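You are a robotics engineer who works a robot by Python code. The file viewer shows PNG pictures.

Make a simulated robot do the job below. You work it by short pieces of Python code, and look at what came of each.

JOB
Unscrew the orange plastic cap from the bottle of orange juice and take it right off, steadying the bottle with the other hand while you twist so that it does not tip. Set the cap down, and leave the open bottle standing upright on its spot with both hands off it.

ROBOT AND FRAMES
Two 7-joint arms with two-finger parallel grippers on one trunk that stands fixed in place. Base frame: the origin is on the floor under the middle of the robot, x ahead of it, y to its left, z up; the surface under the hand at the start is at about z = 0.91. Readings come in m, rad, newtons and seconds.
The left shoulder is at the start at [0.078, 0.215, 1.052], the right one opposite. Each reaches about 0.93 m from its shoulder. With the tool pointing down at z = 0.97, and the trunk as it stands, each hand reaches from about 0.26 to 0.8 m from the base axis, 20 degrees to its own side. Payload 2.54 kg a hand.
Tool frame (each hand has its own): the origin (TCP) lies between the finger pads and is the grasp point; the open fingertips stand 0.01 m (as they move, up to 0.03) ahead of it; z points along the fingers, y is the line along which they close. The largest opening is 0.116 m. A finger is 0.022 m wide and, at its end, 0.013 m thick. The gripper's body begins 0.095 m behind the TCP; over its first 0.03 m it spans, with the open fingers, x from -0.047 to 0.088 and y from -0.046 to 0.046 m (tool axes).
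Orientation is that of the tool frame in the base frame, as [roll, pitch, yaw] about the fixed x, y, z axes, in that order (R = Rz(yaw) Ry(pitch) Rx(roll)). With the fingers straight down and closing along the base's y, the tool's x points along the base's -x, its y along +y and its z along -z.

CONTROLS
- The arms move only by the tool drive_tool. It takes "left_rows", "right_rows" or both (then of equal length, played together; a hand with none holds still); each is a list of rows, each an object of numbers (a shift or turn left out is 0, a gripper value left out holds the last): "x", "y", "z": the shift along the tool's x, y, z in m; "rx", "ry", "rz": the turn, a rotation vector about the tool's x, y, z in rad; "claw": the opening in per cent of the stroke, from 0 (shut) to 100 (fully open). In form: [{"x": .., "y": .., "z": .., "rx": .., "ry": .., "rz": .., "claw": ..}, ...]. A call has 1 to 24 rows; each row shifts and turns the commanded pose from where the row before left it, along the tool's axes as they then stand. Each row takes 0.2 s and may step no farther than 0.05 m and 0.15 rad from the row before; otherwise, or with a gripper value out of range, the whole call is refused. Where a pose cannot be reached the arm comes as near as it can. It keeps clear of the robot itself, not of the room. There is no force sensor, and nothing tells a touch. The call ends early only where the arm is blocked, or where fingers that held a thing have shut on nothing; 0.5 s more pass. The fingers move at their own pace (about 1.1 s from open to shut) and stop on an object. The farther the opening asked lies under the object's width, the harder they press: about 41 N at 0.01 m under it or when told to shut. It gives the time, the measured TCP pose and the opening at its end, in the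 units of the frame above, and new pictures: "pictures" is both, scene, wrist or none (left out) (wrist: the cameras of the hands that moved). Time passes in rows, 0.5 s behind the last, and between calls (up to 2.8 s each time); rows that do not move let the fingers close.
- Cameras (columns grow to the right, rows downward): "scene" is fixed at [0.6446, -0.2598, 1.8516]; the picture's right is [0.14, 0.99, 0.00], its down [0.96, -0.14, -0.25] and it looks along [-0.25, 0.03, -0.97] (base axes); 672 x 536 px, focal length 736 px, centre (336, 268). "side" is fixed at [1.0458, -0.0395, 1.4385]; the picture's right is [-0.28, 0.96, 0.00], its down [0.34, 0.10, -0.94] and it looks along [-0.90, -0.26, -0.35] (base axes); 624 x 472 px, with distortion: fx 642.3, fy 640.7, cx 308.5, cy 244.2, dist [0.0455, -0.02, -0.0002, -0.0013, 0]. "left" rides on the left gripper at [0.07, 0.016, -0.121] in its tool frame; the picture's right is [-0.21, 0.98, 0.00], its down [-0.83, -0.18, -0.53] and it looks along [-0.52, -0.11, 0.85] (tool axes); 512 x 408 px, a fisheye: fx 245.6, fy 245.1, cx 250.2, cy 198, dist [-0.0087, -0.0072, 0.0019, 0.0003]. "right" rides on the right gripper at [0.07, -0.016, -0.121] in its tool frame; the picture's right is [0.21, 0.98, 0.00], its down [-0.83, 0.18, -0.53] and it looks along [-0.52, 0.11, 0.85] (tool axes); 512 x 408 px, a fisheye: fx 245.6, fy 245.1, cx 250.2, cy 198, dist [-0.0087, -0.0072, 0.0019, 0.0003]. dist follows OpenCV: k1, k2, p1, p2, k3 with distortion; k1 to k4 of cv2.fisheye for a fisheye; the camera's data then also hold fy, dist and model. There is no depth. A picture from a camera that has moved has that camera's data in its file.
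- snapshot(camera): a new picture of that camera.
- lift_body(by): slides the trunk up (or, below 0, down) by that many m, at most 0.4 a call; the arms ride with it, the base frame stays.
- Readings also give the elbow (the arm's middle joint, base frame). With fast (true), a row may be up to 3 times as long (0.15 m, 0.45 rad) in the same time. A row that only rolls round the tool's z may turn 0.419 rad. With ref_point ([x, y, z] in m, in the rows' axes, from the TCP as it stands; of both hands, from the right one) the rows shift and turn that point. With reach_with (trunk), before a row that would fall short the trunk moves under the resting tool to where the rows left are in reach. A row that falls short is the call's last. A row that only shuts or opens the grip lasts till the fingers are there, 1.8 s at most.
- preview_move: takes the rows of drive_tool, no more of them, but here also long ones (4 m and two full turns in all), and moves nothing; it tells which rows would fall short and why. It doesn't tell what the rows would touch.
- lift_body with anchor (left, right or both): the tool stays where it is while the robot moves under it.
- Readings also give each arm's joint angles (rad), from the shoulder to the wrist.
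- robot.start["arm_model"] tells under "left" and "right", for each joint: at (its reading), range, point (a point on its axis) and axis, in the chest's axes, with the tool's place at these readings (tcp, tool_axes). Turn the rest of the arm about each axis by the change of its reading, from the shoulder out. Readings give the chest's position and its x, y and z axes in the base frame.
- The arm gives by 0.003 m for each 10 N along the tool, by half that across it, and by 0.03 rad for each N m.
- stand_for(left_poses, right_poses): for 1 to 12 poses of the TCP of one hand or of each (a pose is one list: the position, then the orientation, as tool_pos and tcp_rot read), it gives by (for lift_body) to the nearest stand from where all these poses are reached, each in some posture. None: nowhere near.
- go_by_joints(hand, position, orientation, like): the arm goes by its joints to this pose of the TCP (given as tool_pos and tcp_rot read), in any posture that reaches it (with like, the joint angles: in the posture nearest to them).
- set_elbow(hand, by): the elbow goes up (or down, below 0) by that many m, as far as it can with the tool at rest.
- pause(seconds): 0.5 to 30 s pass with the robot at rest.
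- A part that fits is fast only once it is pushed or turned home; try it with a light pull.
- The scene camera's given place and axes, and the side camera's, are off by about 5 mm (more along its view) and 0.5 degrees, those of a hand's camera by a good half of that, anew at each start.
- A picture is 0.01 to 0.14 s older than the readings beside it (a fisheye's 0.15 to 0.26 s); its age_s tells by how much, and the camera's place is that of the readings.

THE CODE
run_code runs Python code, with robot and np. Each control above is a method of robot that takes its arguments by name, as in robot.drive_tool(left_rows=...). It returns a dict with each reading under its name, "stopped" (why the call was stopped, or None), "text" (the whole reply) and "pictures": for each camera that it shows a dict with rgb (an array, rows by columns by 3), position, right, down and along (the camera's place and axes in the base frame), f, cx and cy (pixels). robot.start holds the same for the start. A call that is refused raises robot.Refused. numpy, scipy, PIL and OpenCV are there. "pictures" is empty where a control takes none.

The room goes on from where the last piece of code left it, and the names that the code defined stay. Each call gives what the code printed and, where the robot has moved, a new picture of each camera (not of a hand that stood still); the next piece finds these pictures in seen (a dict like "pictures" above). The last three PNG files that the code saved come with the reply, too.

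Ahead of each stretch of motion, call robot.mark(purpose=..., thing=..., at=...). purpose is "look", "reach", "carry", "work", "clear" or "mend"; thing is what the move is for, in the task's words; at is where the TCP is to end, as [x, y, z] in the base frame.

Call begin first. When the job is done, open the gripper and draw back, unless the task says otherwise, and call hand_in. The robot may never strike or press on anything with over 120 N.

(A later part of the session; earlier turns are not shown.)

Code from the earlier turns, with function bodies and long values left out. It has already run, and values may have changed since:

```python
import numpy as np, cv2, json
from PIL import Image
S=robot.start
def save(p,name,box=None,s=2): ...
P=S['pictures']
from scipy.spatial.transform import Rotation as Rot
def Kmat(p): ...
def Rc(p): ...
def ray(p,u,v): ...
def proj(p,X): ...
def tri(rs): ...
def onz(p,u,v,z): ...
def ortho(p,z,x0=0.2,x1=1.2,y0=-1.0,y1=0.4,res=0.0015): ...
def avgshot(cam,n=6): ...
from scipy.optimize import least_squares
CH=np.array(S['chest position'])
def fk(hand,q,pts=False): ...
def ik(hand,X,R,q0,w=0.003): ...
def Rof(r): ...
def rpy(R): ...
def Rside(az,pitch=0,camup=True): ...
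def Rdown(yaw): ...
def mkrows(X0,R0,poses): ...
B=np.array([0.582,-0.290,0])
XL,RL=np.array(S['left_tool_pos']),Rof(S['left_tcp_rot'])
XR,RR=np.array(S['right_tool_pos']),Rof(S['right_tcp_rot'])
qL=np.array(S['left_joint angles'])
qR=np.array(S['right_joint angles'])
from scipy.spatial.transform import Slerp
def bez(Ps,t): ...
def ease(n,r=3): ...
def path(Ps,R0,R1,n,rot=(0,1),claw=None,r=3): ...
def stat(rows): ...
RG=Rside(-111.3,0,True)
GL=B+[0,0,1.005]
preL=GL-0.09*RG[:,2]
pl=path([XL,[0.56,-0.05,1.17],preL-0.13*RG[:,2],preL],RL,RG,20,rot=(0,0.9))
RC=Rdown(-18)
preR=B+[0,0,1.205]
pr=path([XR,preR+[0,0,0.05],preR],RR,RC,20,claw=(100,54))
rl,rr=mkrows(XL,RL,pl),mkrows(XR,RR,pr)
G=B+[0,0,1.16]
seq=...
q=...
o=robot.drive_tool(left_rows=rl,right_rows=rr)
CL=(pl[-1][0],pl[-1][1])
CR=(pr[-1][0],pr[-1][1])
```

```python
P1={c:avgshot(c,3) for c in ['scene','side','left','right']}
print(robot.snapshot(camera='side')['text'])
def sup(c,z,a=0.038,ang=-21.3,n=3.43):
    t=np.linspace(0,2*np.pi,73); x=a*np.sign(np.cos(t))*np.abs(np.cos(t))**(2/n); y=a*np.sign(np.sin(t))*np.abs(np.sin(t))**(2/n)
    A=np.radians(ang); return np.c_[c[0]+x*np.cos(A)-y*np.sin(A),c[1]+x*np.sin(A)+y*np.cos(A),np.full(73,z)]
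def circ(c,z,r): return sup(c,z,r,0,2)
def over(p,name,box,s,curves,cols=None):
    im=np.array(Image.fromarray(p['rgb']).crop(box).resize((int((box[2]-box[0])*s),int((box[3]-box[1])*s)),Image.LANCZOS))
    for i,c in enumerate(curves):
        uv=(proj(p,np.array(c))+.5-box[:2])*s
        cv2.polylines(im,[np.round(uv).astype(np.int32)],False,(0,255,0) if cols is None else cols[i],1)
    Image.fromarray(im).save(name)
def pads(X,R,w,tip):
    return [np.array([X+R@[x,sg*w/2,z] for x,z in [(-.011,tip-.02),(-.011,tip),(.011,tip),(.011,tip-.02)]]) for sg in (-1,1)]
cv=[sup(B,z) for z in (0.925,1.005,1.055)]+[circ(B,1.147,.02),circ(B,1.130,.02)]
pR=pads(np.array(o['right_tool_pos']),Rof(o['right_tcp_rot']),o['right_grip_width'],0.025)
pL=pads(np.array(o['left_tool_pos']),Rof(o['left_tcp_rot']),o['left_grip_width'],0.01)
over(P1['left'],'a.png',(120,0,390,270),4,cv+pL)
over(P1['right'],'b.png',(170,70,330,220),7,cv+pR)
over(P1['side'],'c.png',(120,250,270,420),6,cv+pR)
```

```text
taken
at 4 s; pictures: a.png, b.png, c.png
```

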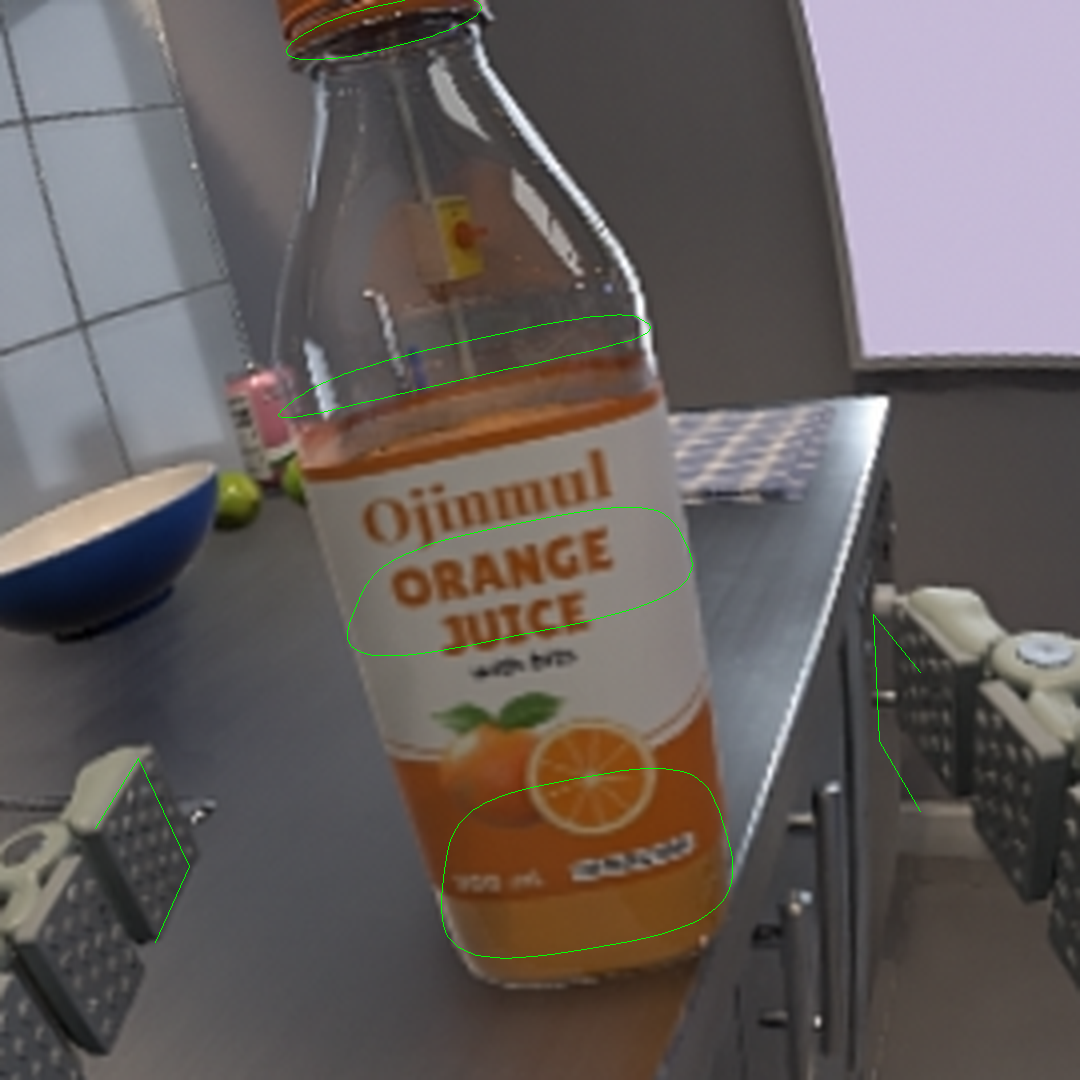

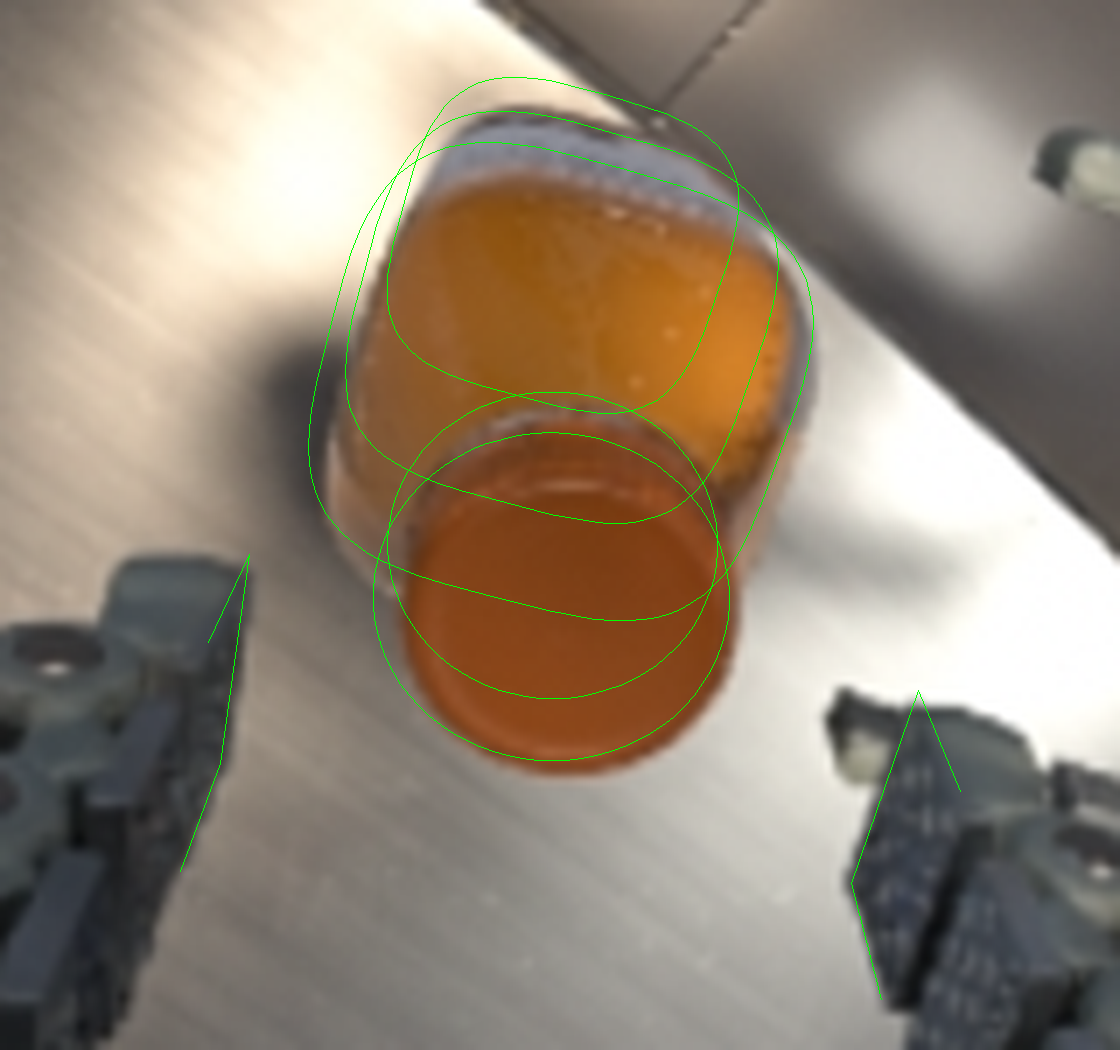

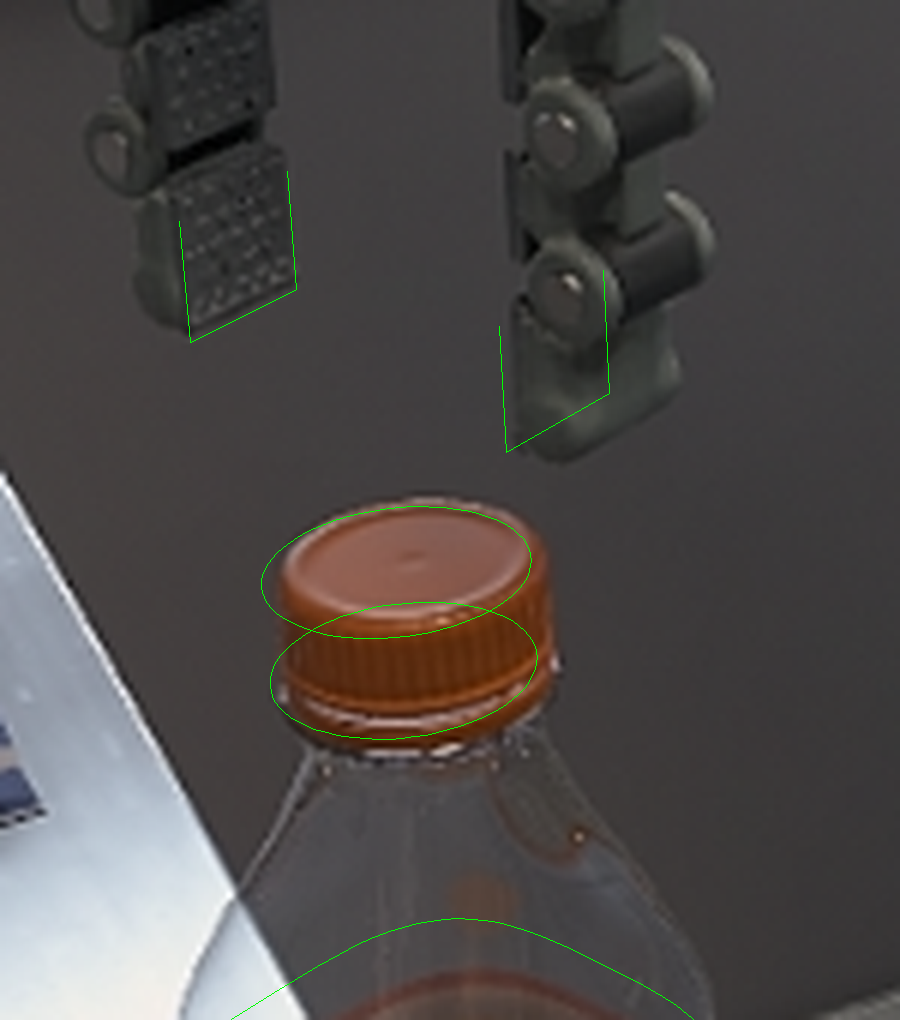

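```python
import warnings; warnings.filterwarnings('ignore')
B=np.array([0.585,-0.288,0])
GL=np.array([0.5843,-0.288,1.005])+0.004*RG[:,2]
pl=path([CL[0],GL-0.04*RG[:,2],GL],RG,RG,7,r=2)
pl=[(X,R,c) for (X,R,_),c in zip(pl,[100,100,100,97,93,88,83])]+[(GL,RG,c) for c in (76,70,65,61,56)]
robot.mark(purpose='reach',thing='bottle of orange juice',at=GL.tolist())
o=robot.drive_tool(left_rows=mkrows(*CL,pl),pictures='both'); print(o['text']); CL=(GL,RG); print(GL)
```

```text
clock: 8.7
left_tool_pos: [0.5821, -0.2922, 1.0043]
left_tcp_rot: [0.617, -1.57, 0.577]
left_grip_width: 0.0722
left_joint angles: [1.513, -0.096, -1.635, 0.728, 0.047, 1.121, -1.662]
left_elbow: [0.4246, 0.1624, 1.0303]
right_tool_pos: [0.581, -0.2879, 1.2059]
right_tcp_rot: [-3.138, -0.003, 2.836]
right_grip_width: 0.0634
right_joint angles: [2.421, -0.283, 2.039, 0.894, 0.822, 1.948, 2.887]
right_elbow: [0.3097, -0.1363, 1.3051]
left joints allow a turn about the tool's z of: [1.571, -4.887]
trunk travel left (down, up): [-0.289, 0.0]
chest position: [0.0487, -0.0001, 1.0529]
chest axes: [[1.0, 0.0, 0.0001], [0.0, 1.0, 0.0], [-0.0001, 0.0, 1.0]]
[ 0.5828 -0.2917  1.005 ]
at 9 s; pictures: scene, left, side
```

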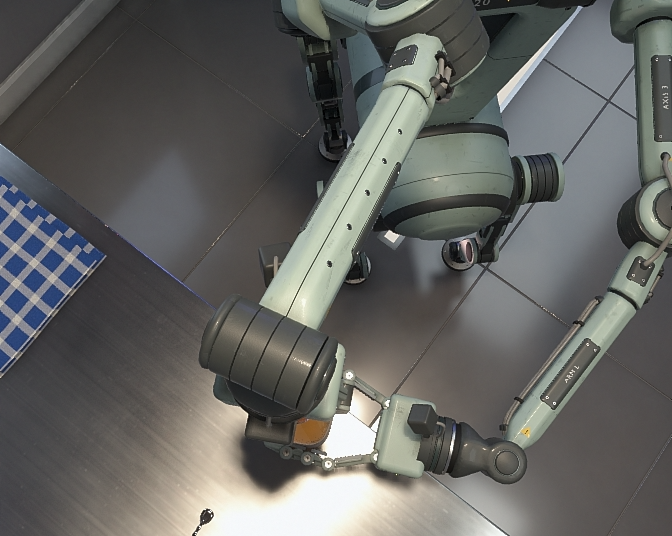

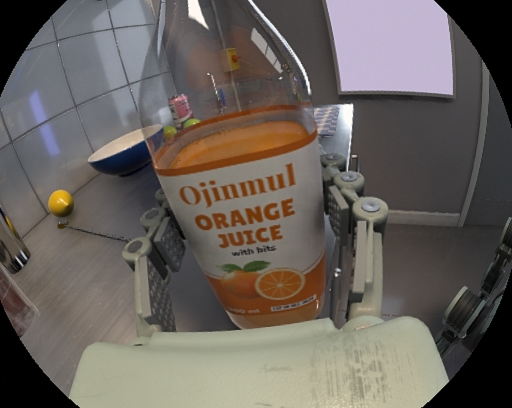

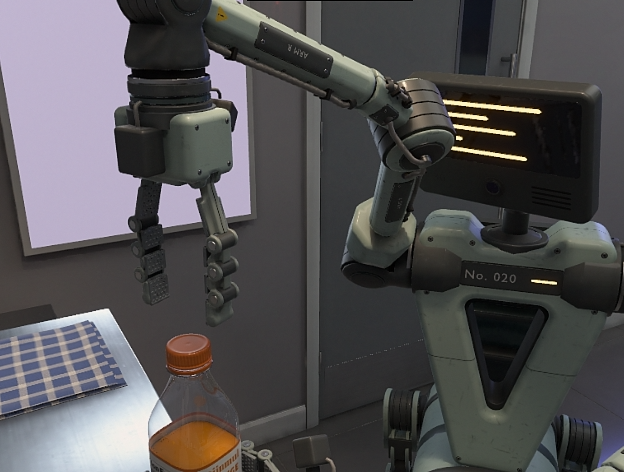

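```python
P2={c:avgshot(c,3) for c in ['scene','side','left','right']}
cv=[circ(B,1.146,.0197),circ(B,1.131,.0197)]
pR=pads(np.array(o['right_tool_pos']),Rof(o['right_tcp_rot']),o['right_grip_width'],0.025)
over(P2['right'],'b.png',(170,70,330,220),7,cv+pR)
over(P2['side'],'c.png',(120,250,270,420),6,cv+pR)
for p in (P['right'],P1['right'],P2['right']): print(p['position'],p['along'])
print(Rof(o['right_tcp_rot']).T@(P2['right']['position']-o['right_tool_pos']))
print(fk('right',np.array(o['right_joint angles']))[0]+np.array(o['chest position'])-CH)
```

```text
[ 0.2964 -0.4328  1.3746] [ 0.5222  0.1163 -0.8448]
[ 0.5093 -0.2813  1.326 ] [ 0.5298 -0.0503 -0.8466]
[ 0.5096 -0.2812  1.3261] [ 0.5294 -0.0498 -0.8469]
[ 0.0705 -0.0155 -0.1199]
[ 0.5816 -0.2872  1.2052]
at 9 s; pictures: b.png, c.png
```

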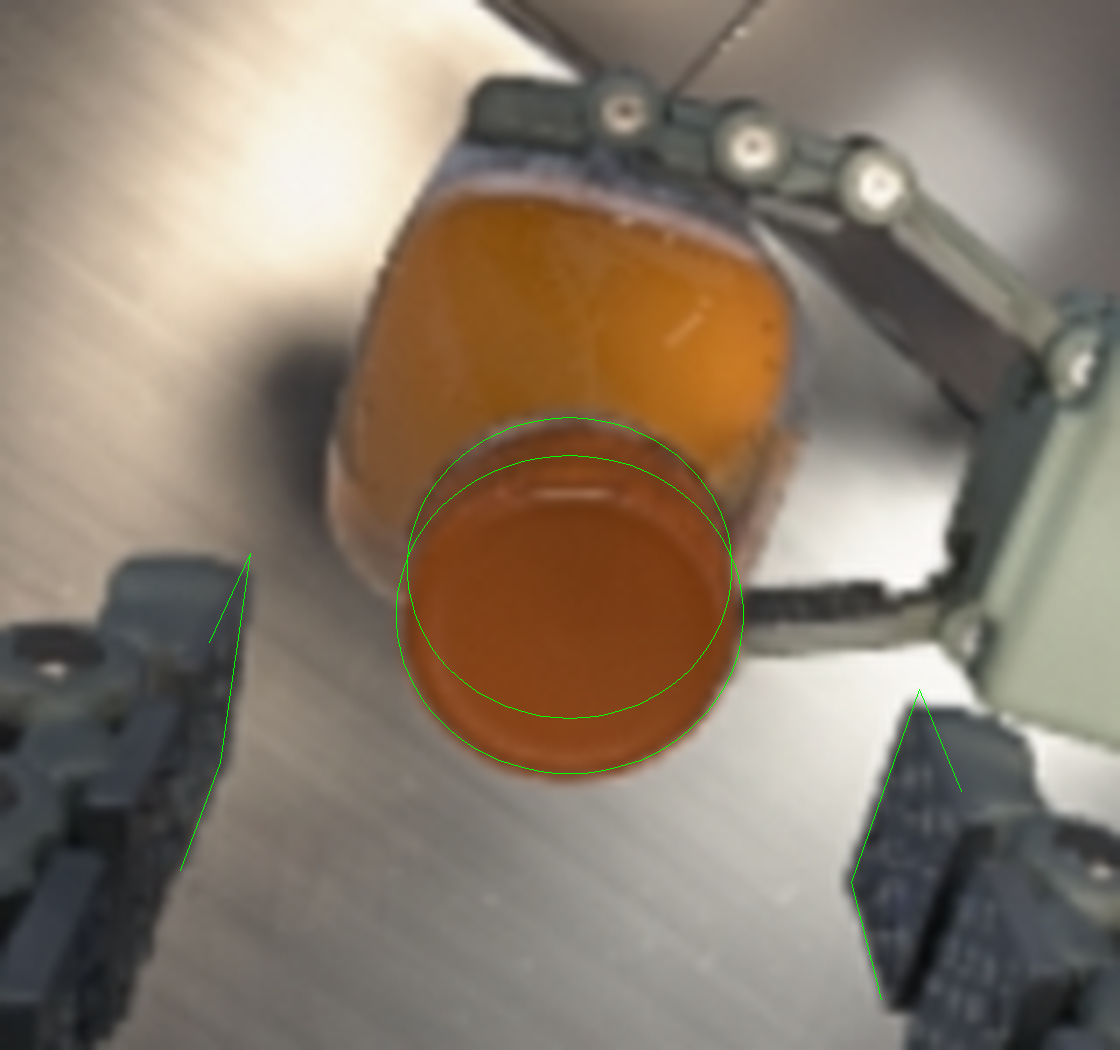

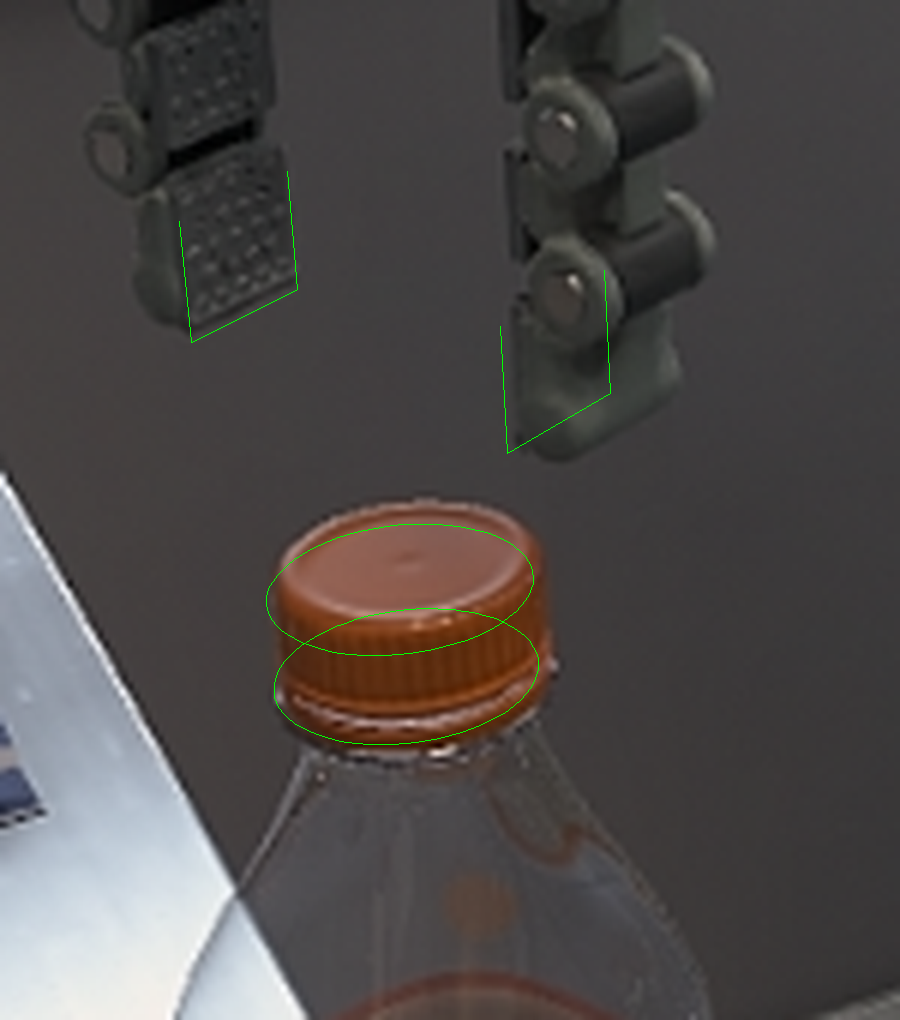

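```python
GR=np.array([0.5855,-0.2885,1.161])
pr=path([CR[0],GR+[0,0,0.025],GR],RC,RC,6,r=2)
pr=[(X,R,c) for (X,R,_),c in zip(pr,[54,54,54,51,48,45])]+[(GR,RC,c) for c in (39,34,28,22)]
robot.mark(purpose='reach',thing='orange plastic cap',at=GR.tolist())
o=robot.drive_tool(right_rows=mkrows(*CR,pr),pictures='both'); print(o['text']); CR=(GR,RC)
P3={c:avgshot(c,2) for c in ['side','left','right']}
save(P3['side'],'a.png',(120,270,270,420),6); save(P3['right'],'b.png',(170,110,330,270),6)
```

```text
clock: 11.6
left_tool_pos: [0.5822, -0.2917, 1.0044]
left_tcp_rot: [-0.313, -1.563, 1.509]
left_grip_width: 0.0722
left_joint angles: [1.511, -0.094, -1.634, 0.728, 0.049, 1.122, -1.667]
left_elbow: [0.4225, 0.1621, 1.0279]
right_tool_pos: [0.5839, -0.2856, 1.159]
right_tcp_rot: [-3.137, 0.005, 2.829]
right_grip_width: 0.0402
right_joint angles: [2.393, -0.361, 2.033, 1.066, 0.85, 1.838, 2.831]
right_elbow: [0.312, -0.1073, 1.2903]
right joints allow a turn about the tool's z of: [0.175, -5.934]
trunk travel left (down, up): [-0.289, 0.0]
chest position: [0.0485, -0.0001, 1.0529]
chest axes: [[1.0, 0.0, 0.0002], [0.0, 1.0, 0.0], [-0.0002, 0.0, 1.0]]
at 12 s; pictures: scene, right, left, side, a.png, b.png
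```

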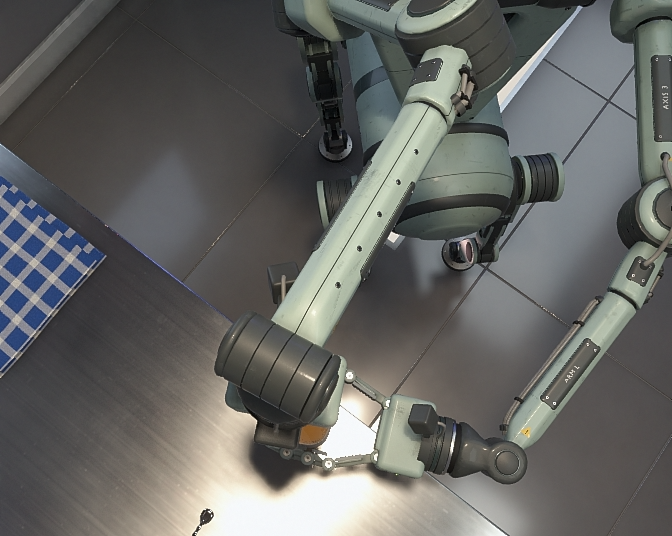

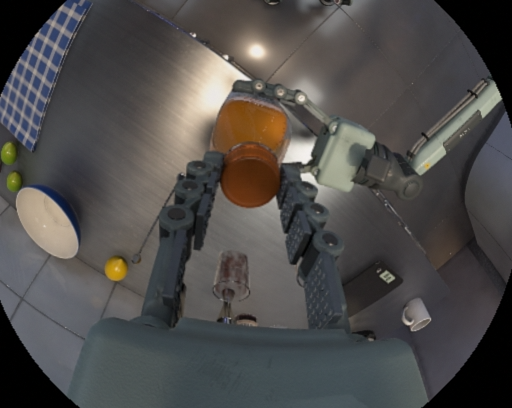

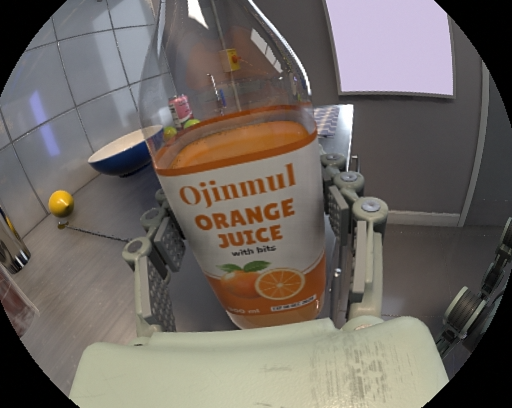

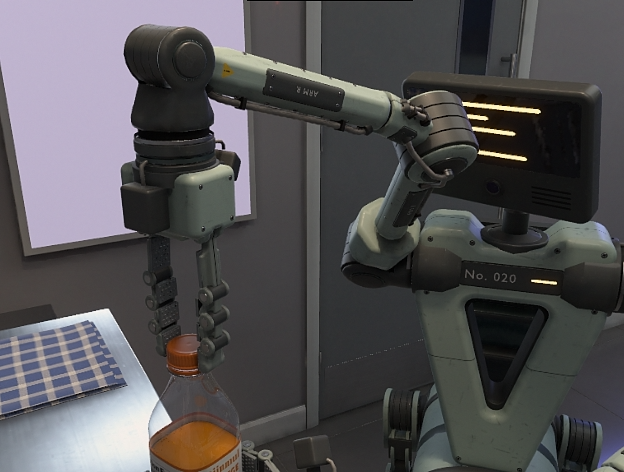

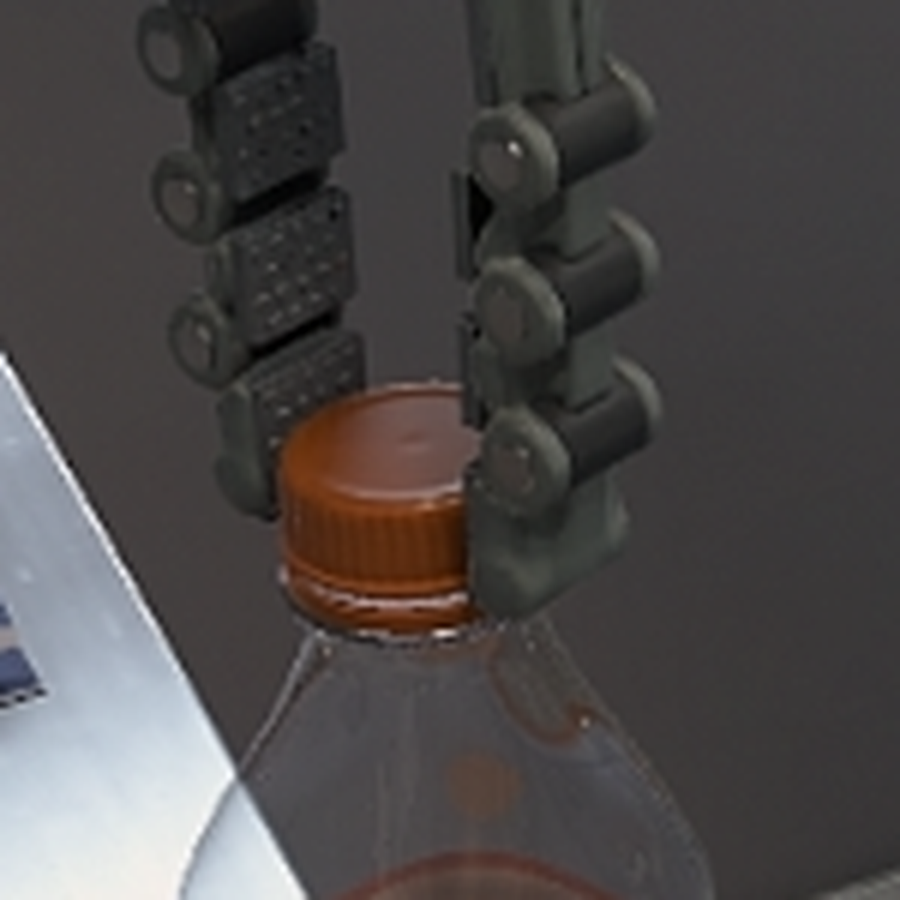

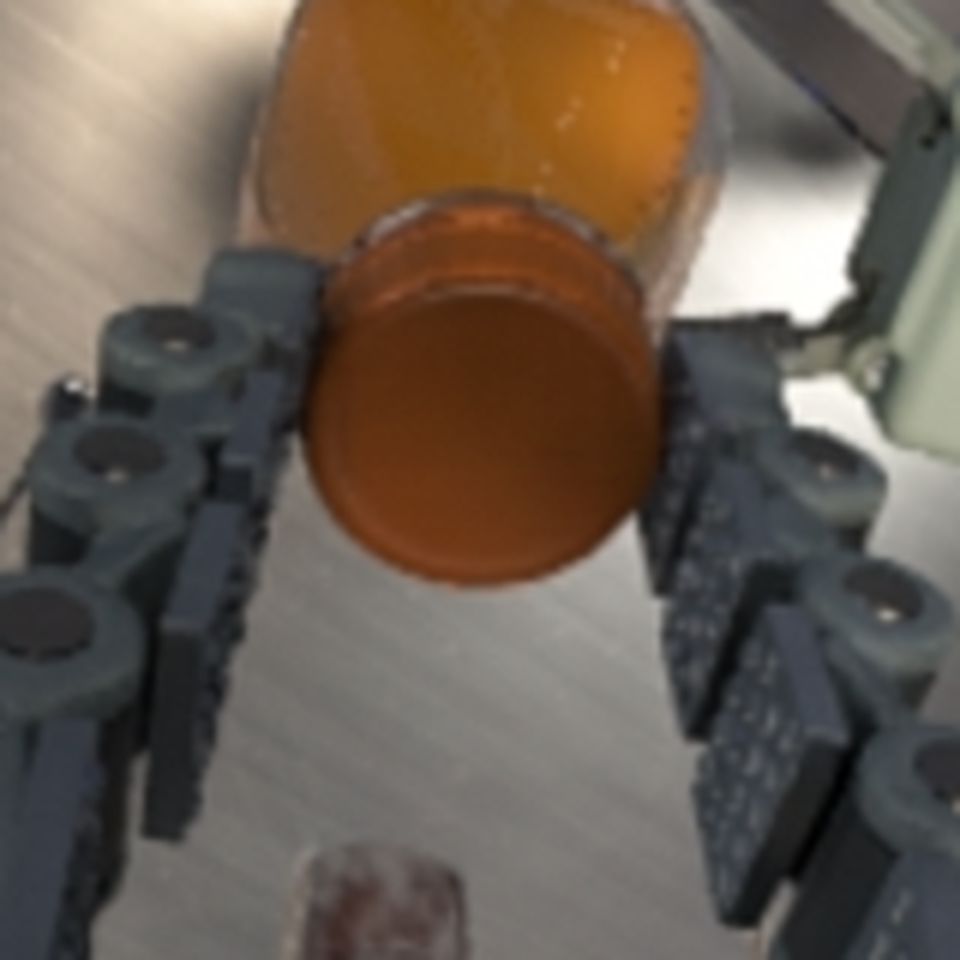

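```python
P3={c:avgshot(c,8) for c in ['side','right']}
from scipy.ndimage import map_coordinates
def edgepts(p,c,r0,r1,angs):
    im=p['rgb'].astype(float); f=im[...,0]-im[...,2]; out=[]
    for a in np.radians(angs):
        rs=np.arange(r0,r1,0.1); v=map_coordinates(f,[c[1]+rs*np.sin(a),c[0]+rs*np.cos(a)],order=1)
        g=np.convolve(np.gradient(v),np.ones(15)/15,'same'); i=np.argmin(g); out.append([c[0]+rs[i]*np.cos(a),c[1]+rs[i]*np.sin(a)])
    return np.array(out)
def fitc(p,uv,z):
    W=np.array([onz(p,u,v,z)[:2] for u,v in uv]); f=least_squares(lambda q:np.linalg.norm(W-q[:2],axis=1)-q[2],np.r_[B[:2],.02],loss='soft_l1',f_scale=3e-4); return f.x,np.std(f.fun).round(5)
e2=edgepts(P2['right'],(251,158.5),18,30,np.arange(-5,185,5)); e3=edgepts(P3['right'],(250,179),22,37,np.arange(-5,185,5))
for z in (1.142,1.146,1.150): print(z,fitc(P2['right'],e2,z),fitc(P3['right'],e3,z))
Xm,Rm=np.array(o['right_tool_pos']),Rof(o['right_tcp_rot'])
def bright(p,g=0.6):
    q=dict(p); q['rgb']=(255*(p['rgb']/255.)**g).astype(np.uint8); return q
pR=pads(Xm,Rm,o['right_grip_width'],0.026)
over(bright(P3['right']),'a.png',(200,130,300,220),11,pR)
over(bright(P3['side']),'b.png',(150,320,235,390),12,[])
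over(bright(P2['side']),'c.png',(150,320,235,390),12,[])
```

```text
1.142 (array([ 0.5883, -0.2882,  0.0192]), np.float64(0.00018)) (array([ 0.5892, -0.2871,  0.0191]), np.float64(0.00026))
1.146 (array([ 0.5865, -0.2881,  0.0188]), np.float64(0.00018)) (array([ 0.587 , -0.2869,  0.0185]), np.float64(0.00026))
1.15 (array([ 0.5848, -0.2879,  0.0184]), np.float64(0.00017)) (array([ 0.5848, -0.2867,  0.018 ]), np.float64(0.00025))
at 12 s; pictures: a.png, b.png, c.png
```

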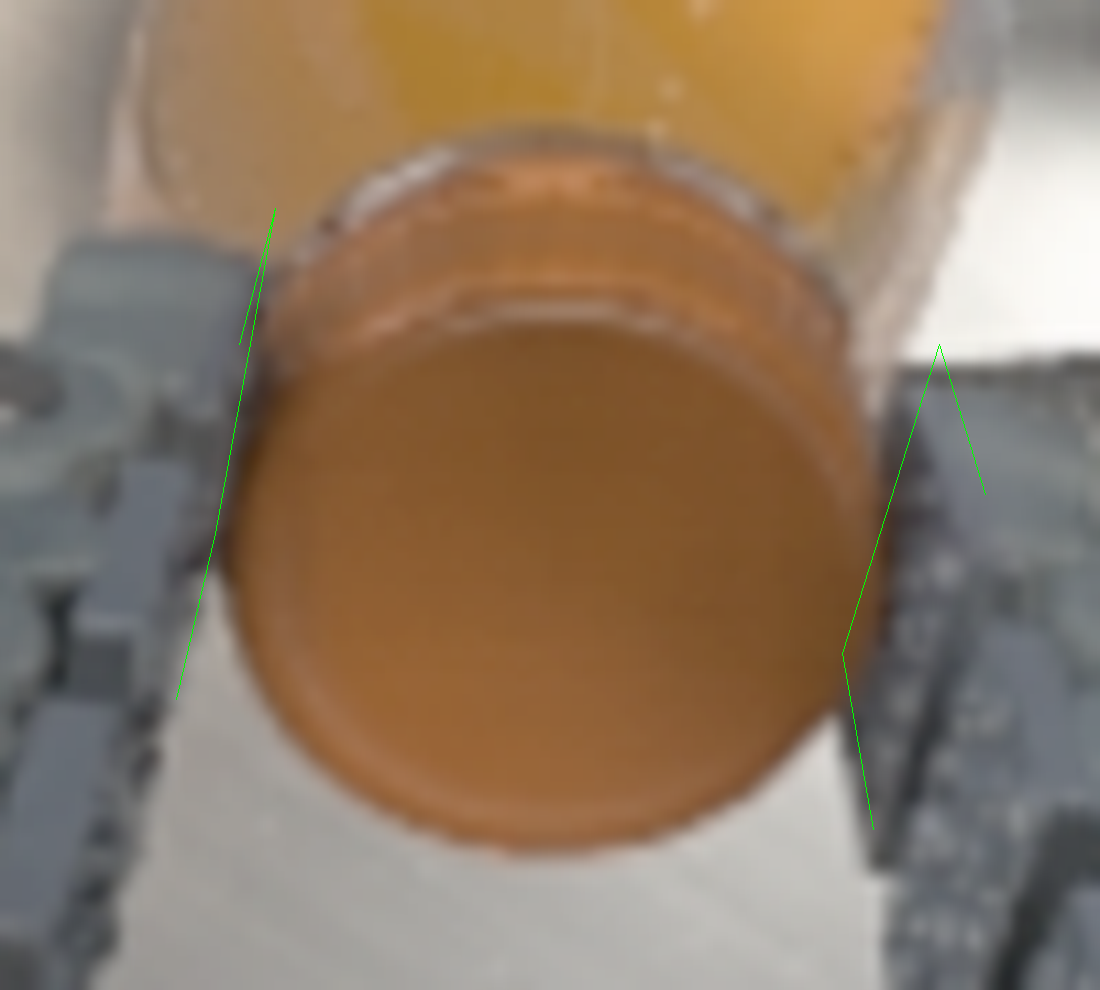

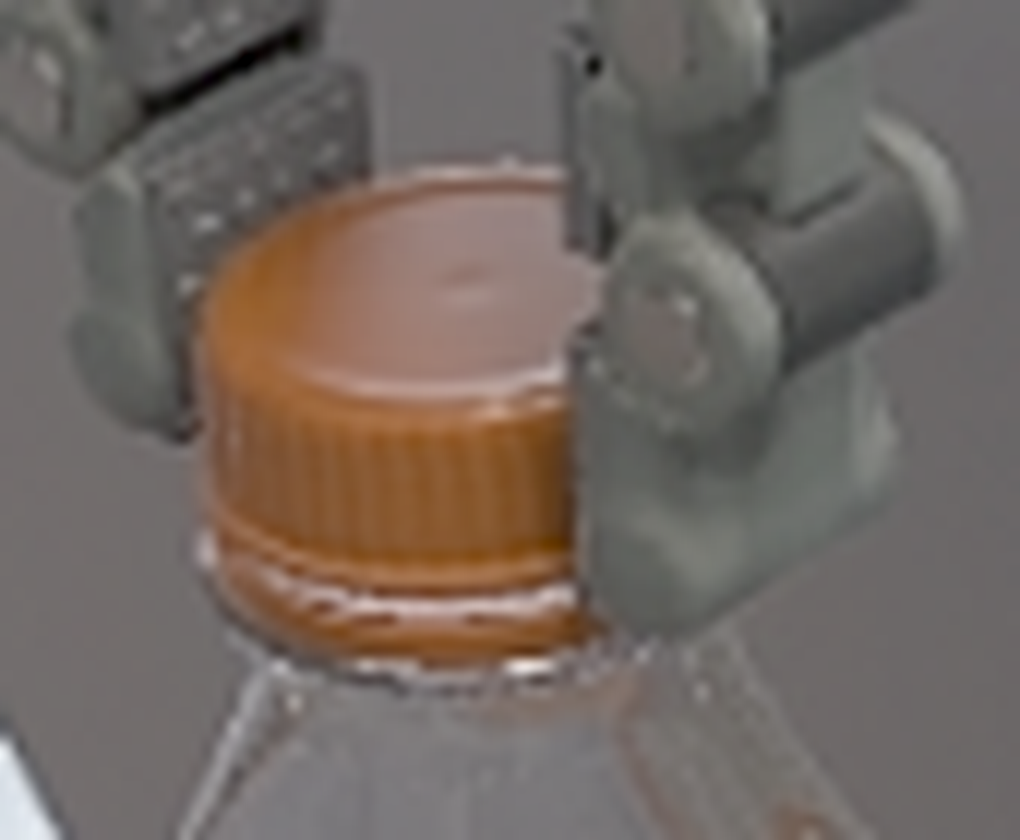

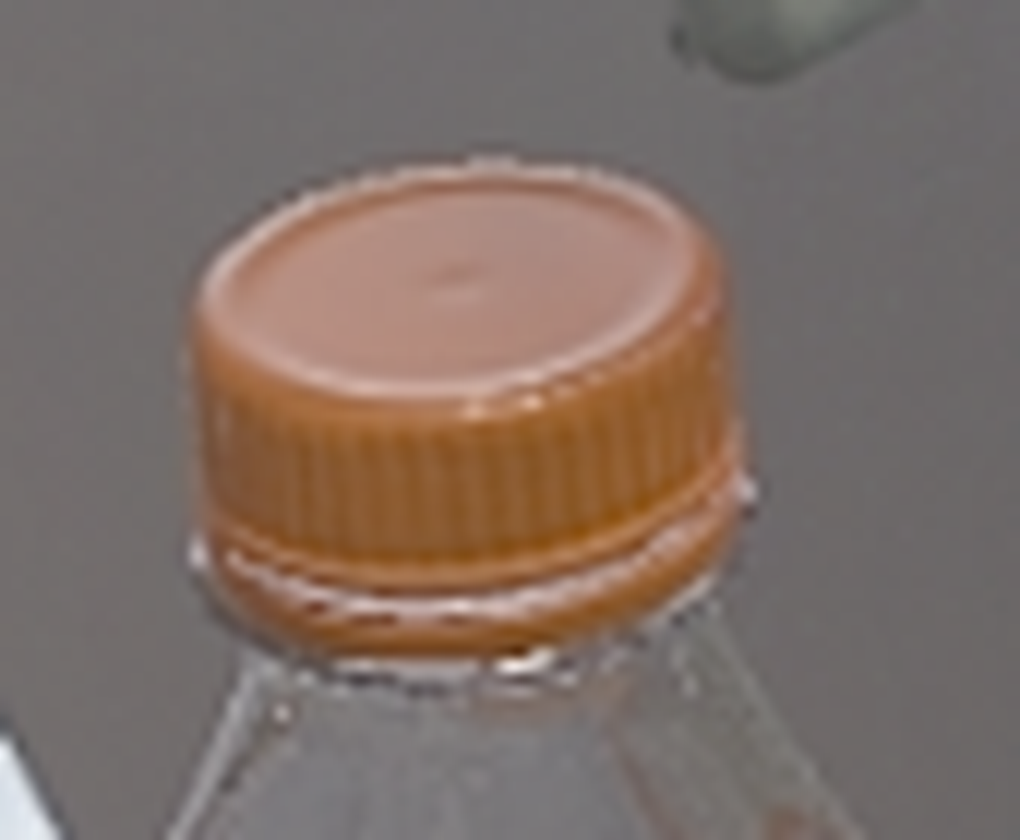

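```python
def twist(ang,rise,n):
    global CR
    ps=[(CR[0]+[0,0,rise*s],Rot.from_euler('z',ang*s).as_matrix()@CR[1],None) for s in ease(n,2)]
    rows=mkrows(*CR,ps)
    rows=[{'z':r['z'],'rz':r['rz']} for r in rows]
    robot.mark(purpose='work',thing='orange plastic cap',at=ps[-1][0].tolist())
    o=robot.drive_tool(right_rows=rows); CR=ps[-1][:2]; print(o['text'],CR[0]); return o
o=twist(np.pi,0.002,14)
P4={c:avgshot(c,4) for c in ['side','right','left']}
over(bright(P4['side']),'b.png',(150,320,235,390),12,[])
```

```text
clock: 15.0
left_tool_pos: [0.5825, -0.2921, 1.0043]
left_tcp_rot: [2.704, -1.568, -1.506]
left_grip_width: 0.0722
left_joint angles: [1.515, -0.096, -1.637, 0.73, 0.047, 1.121, -1.66]
left_elbow: [0.4221, 0.1634, 1.0304]
right_tool_pos: [0.5846, -0.2871, 1.1616]
right_tcp_rot: [3.135, 0.001, -0.306]
right_grip_width: 0.0402
right_joint angles: [2.534, -0.248, 2.381, 1.045, 0.572, 1.735, -0.175]
right_elbow: [0.2852, -0.1409, 1.3252]
right joints allow a turn about the tool's z of: [3.316, -2.793]
trunk travel left (down, up): [-0.289, 0.0]
chest position: [0.0477, 0.0003, 1.0517]
chest axes: [[1.0, 0.0, 0.0], [0.0, 1.0, 0.0], [0.0, 0.0, 1.0]] [ 0.5855 -0.2885  1.163 ]
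at 15 s; pictures: scene, right, left, side, b.png
```

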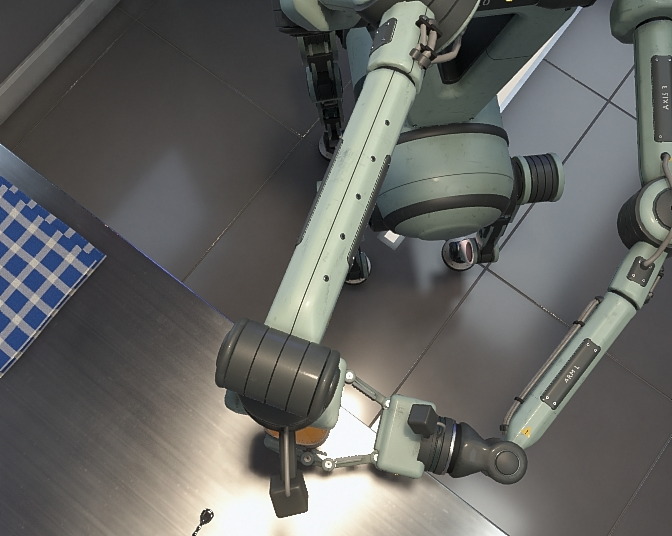

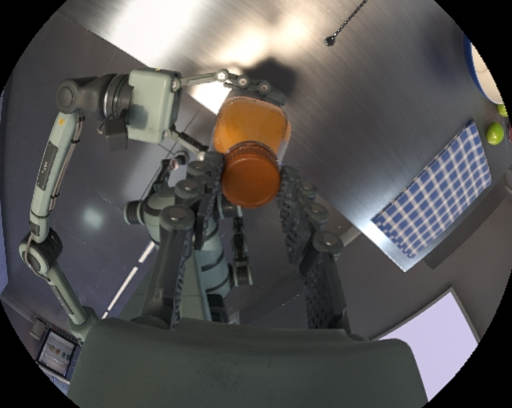

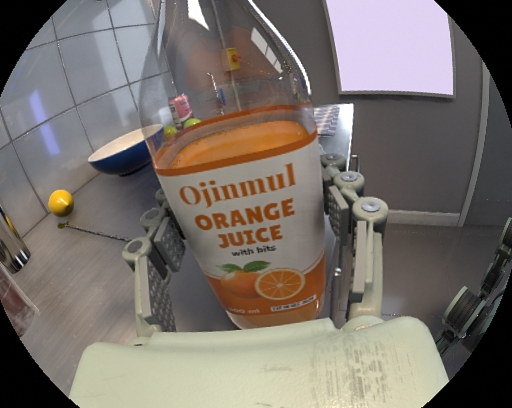

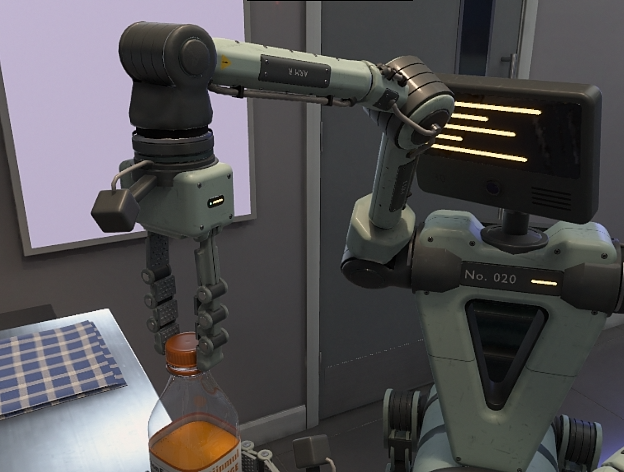

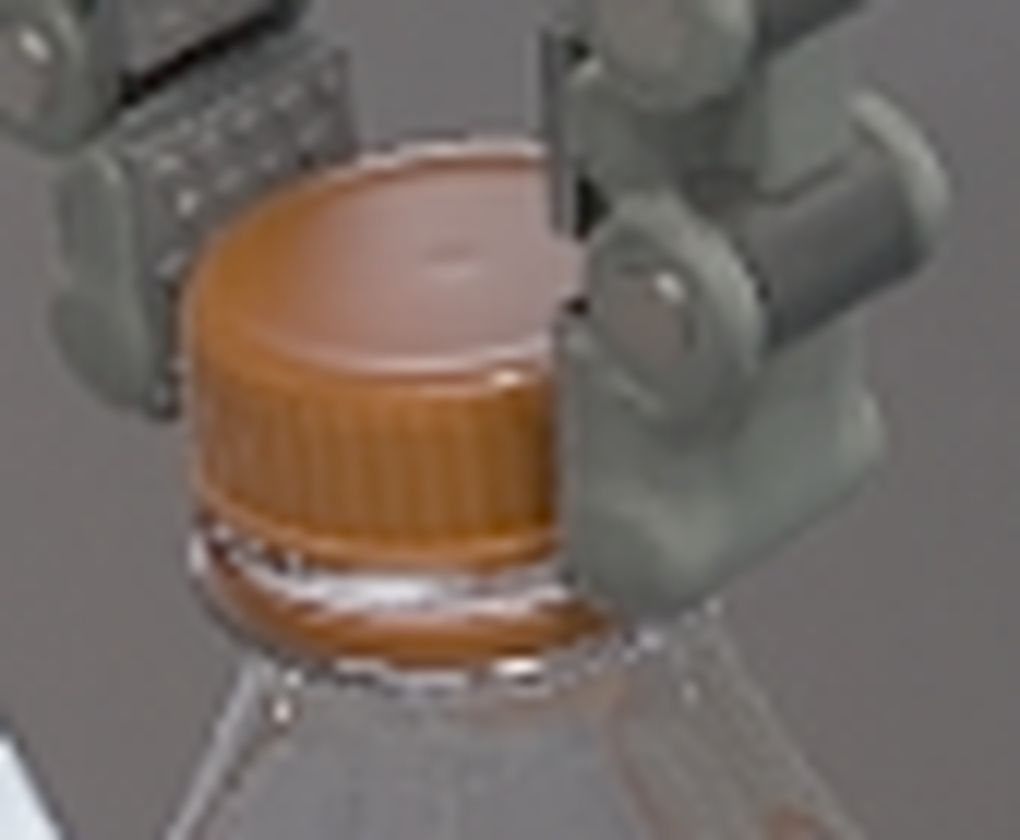

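```python
ang=2.68
ps=[(CR[0]+[0,0,0.0018*s],Rot.from_euler('z',ang*s).as_matrix()@CR[1],None) for s in ease(11,2)]
ps.append((ps[-1][0]+[0,0,0.0025],ps[-1][1],None))
rows=[{'z':r['z'],'rz':r['rz']} for r in mkrows(*CR,ps)]
robot.mark(purpose='work',thing='orange plastic cap',at=ps[-1][0].tolist())
o=robot.drive_tool(right_rows=rows); CR=ps[-1][:2]; print(o['text'],CR[0])
P5={c:avgshot(c,4) for c in ['side','right','left']}
over(bright(P5['side']),'b.png',(150,320,235,390),12,[])
```

```text
clock: 17.9
left_tool_pos: [0.5824, -0.2921, 1.0043]
left_tcp_rot: [3.119, -1.57, -1.923]
left_grip_width: 0.0722
left_joint angles: [1.515, -0.096, -1.637, 0.726, 0.045, 1.122, -1.66]
left_elbow: [0.4221, 0.1634, 1.0304]
right_tool_pos: [0.5847, -0.2869, 1.1668]
right_tcp_rot: [3.14, 0.0, 2.373]
right_grip_width: 0.0402
right_joint angles: [2.567, -0.211, 2.463, 1.035, 0.506, 1.721, -2.81]
right_elbow: [0.2795, -0.1517, 1.3332]
right joints allow a turn about the tool's z of: [6.109, -0.175]
trunk travel left (down, up): [-0.289, 0.0]
chest position: [0.0478, 0.0003, 1.0521]
chest axes: [[1.0, 0.0, -0.0001], [0.0, 1.0, 0.0], [0.0001, 0.0, 1.0]] [ 0.5855 -0.2885  1.1673]
at 18 s; pictures: scene, right, left, side, b.png
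```

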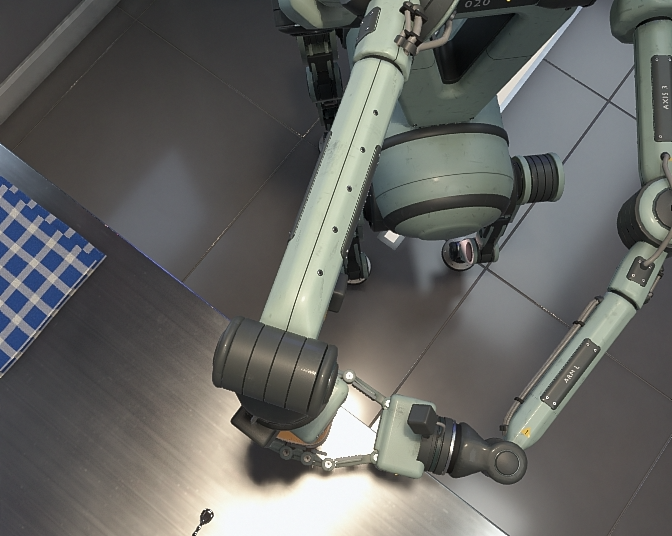

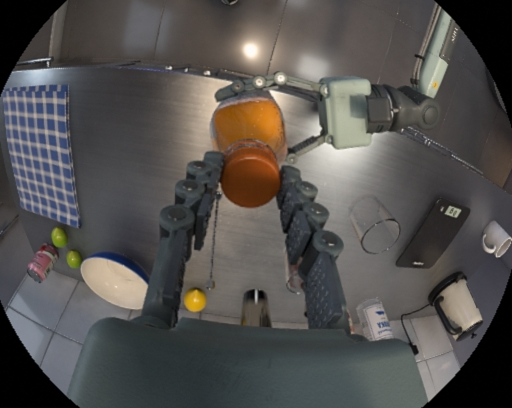

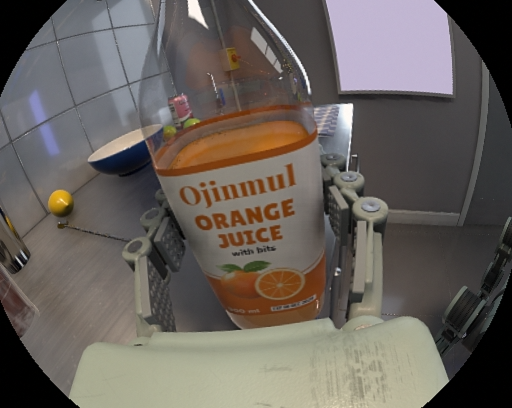

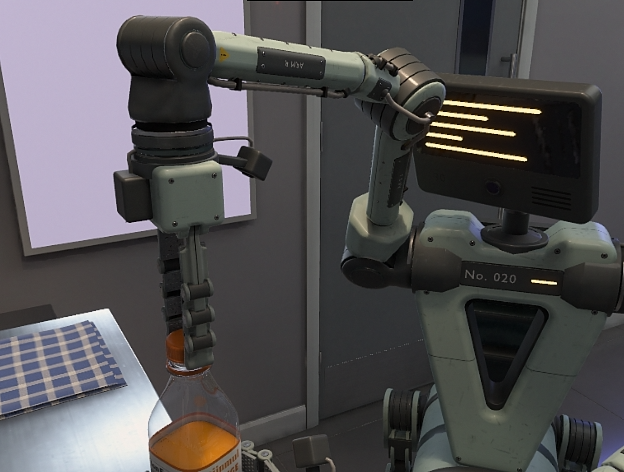

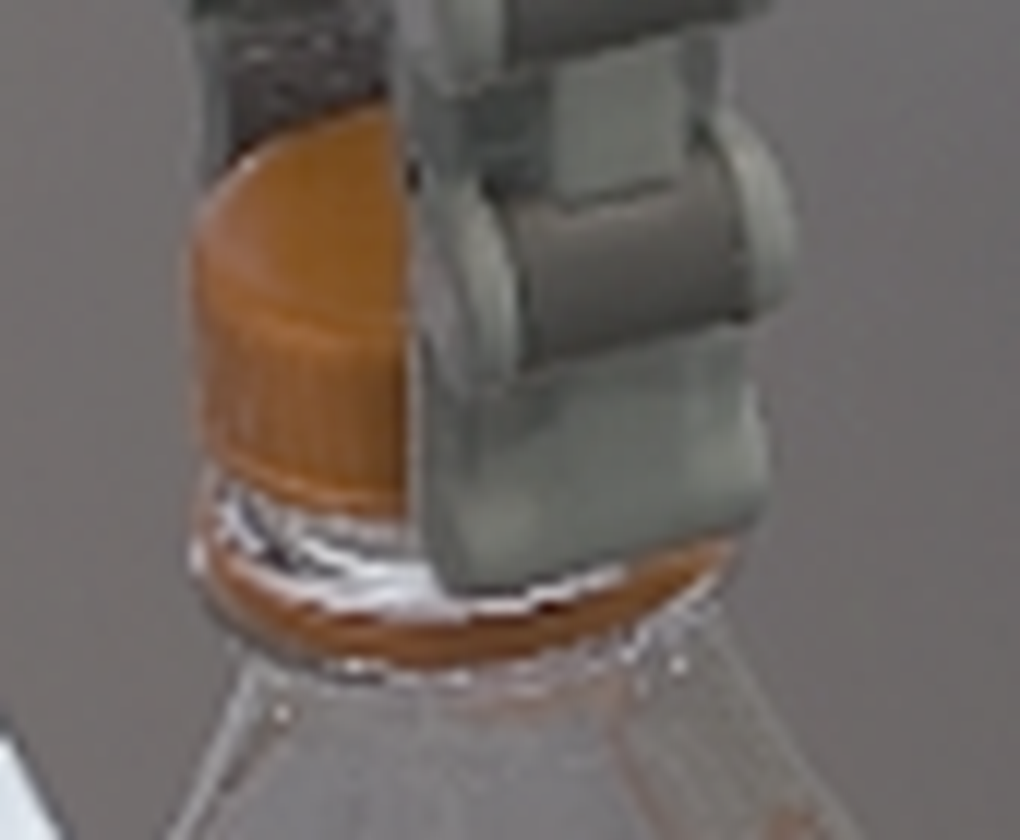

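```python
print('spoon end',tri([ray(P['right'],222,230),ray(P4['right'],330,41),ray(P5['right'],218,195),ray(P['scene'],207,517),ray(P1['left'],170.5,202.5)]))
print('counter corner',tri([ray(P['side'],437/4-.5,290+72/4-.5),ray(P1['left'],120+888/4-.5,397/4-.5),ray(P4['right'],406,271)]))
print('towel corner',tri([ray(P['scene'],106,256),ray(P['side'],511/4-.5,290+381/4-.5),ray(P4['right'],371,220),ray(P5['right'],70,85),ray(P1['left'],120+801/4-.5,503/4-.5)]))
SP=np.array([0.49,-0.49,0.952]); RS=Rot.from_euler('z',-25,degrees=True).as_matrix()@CR[1]
up=CR[0]+[0,0,0.018]
pc=path([up,up+[0,0,0.085],[SP[0],SP[1],1.27],SP+[0,0,0.12],SP],CR[1],RS,20,rot=(0.1,0.8),r=4)
for p in pc: print(p[0],np.linalg.norm(p[0][:2]-B[:2]).round(3))
print(stat(mkrows(up,CR[1],pc)))
print(robot.preview_move(right_rows=mkrows(*CR,[(up,CR[1])]+pc))['text'])
```

```text
spoon end (array([ 0.6866, -0.4185,  0.9134]), [np.float64(0.0018), np.float64(0.0043), np.float64(0.0025), np.float64(0.0068), np.float64(0.0042)])
counter corner (array([ 0.1377, -0.6849,  0.9171]), [np.float64(0.0061), np.float64(0.0013), np.float64(0.0057)])
towel corner (array([ 0.3478, -0.5203,  0.9145]), [np.float64(0.0041), np.float64(0.0052), np.float64(0.0018), np.float64(0.0069), np.float64(0.002)])
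[ 0.5853 -0.2889  1.1913] 0.001
[ 0.5838 -0.2921  1.2029] 0.004
[ 0.579  -0.3022  1.2171] 0.015
[ 0.57   -0.3213  1.2286] 0.037
[ 0.5585 -0.3455  1.233 ] 0.063
[ 0.5469 -0.37    1.2301] 0.09
[ 0.5359 -0.3932  1.2211] 0.116
[ 0.5259 -0.4143  1.2071] 0.14
[ 0.5171 -0.4328  1.1891] 0.16
[ 0.5098 -0.4483  1.1679] 0.177
[ 0.5038 -0.4608  1.1444] 0.191
[ 0.4992 -0.4706  1.1194] 0.202
[ 0.4957 -0.478   1.0934] 0.21
[ 0.4932 -0.4833  1.0668] 0.216
[ 0.4915 -0.4868  1.0398] 0.22
[ 0.4906 -0.4888  1.0126] 0.222
[ 0.4901 -0.4897  0.9884] 0.223
[ 0.49   -0.49    0.9702] 0.223
[ 0.49   -0.49    0.9581] 0.223
[ 0.49  -0.49   0.952] 0.223
(np.float64(0.02727466953097834), np.float64(0.03790531676628629))
every row is in reach
at 18 s; pictures: scene, side
```

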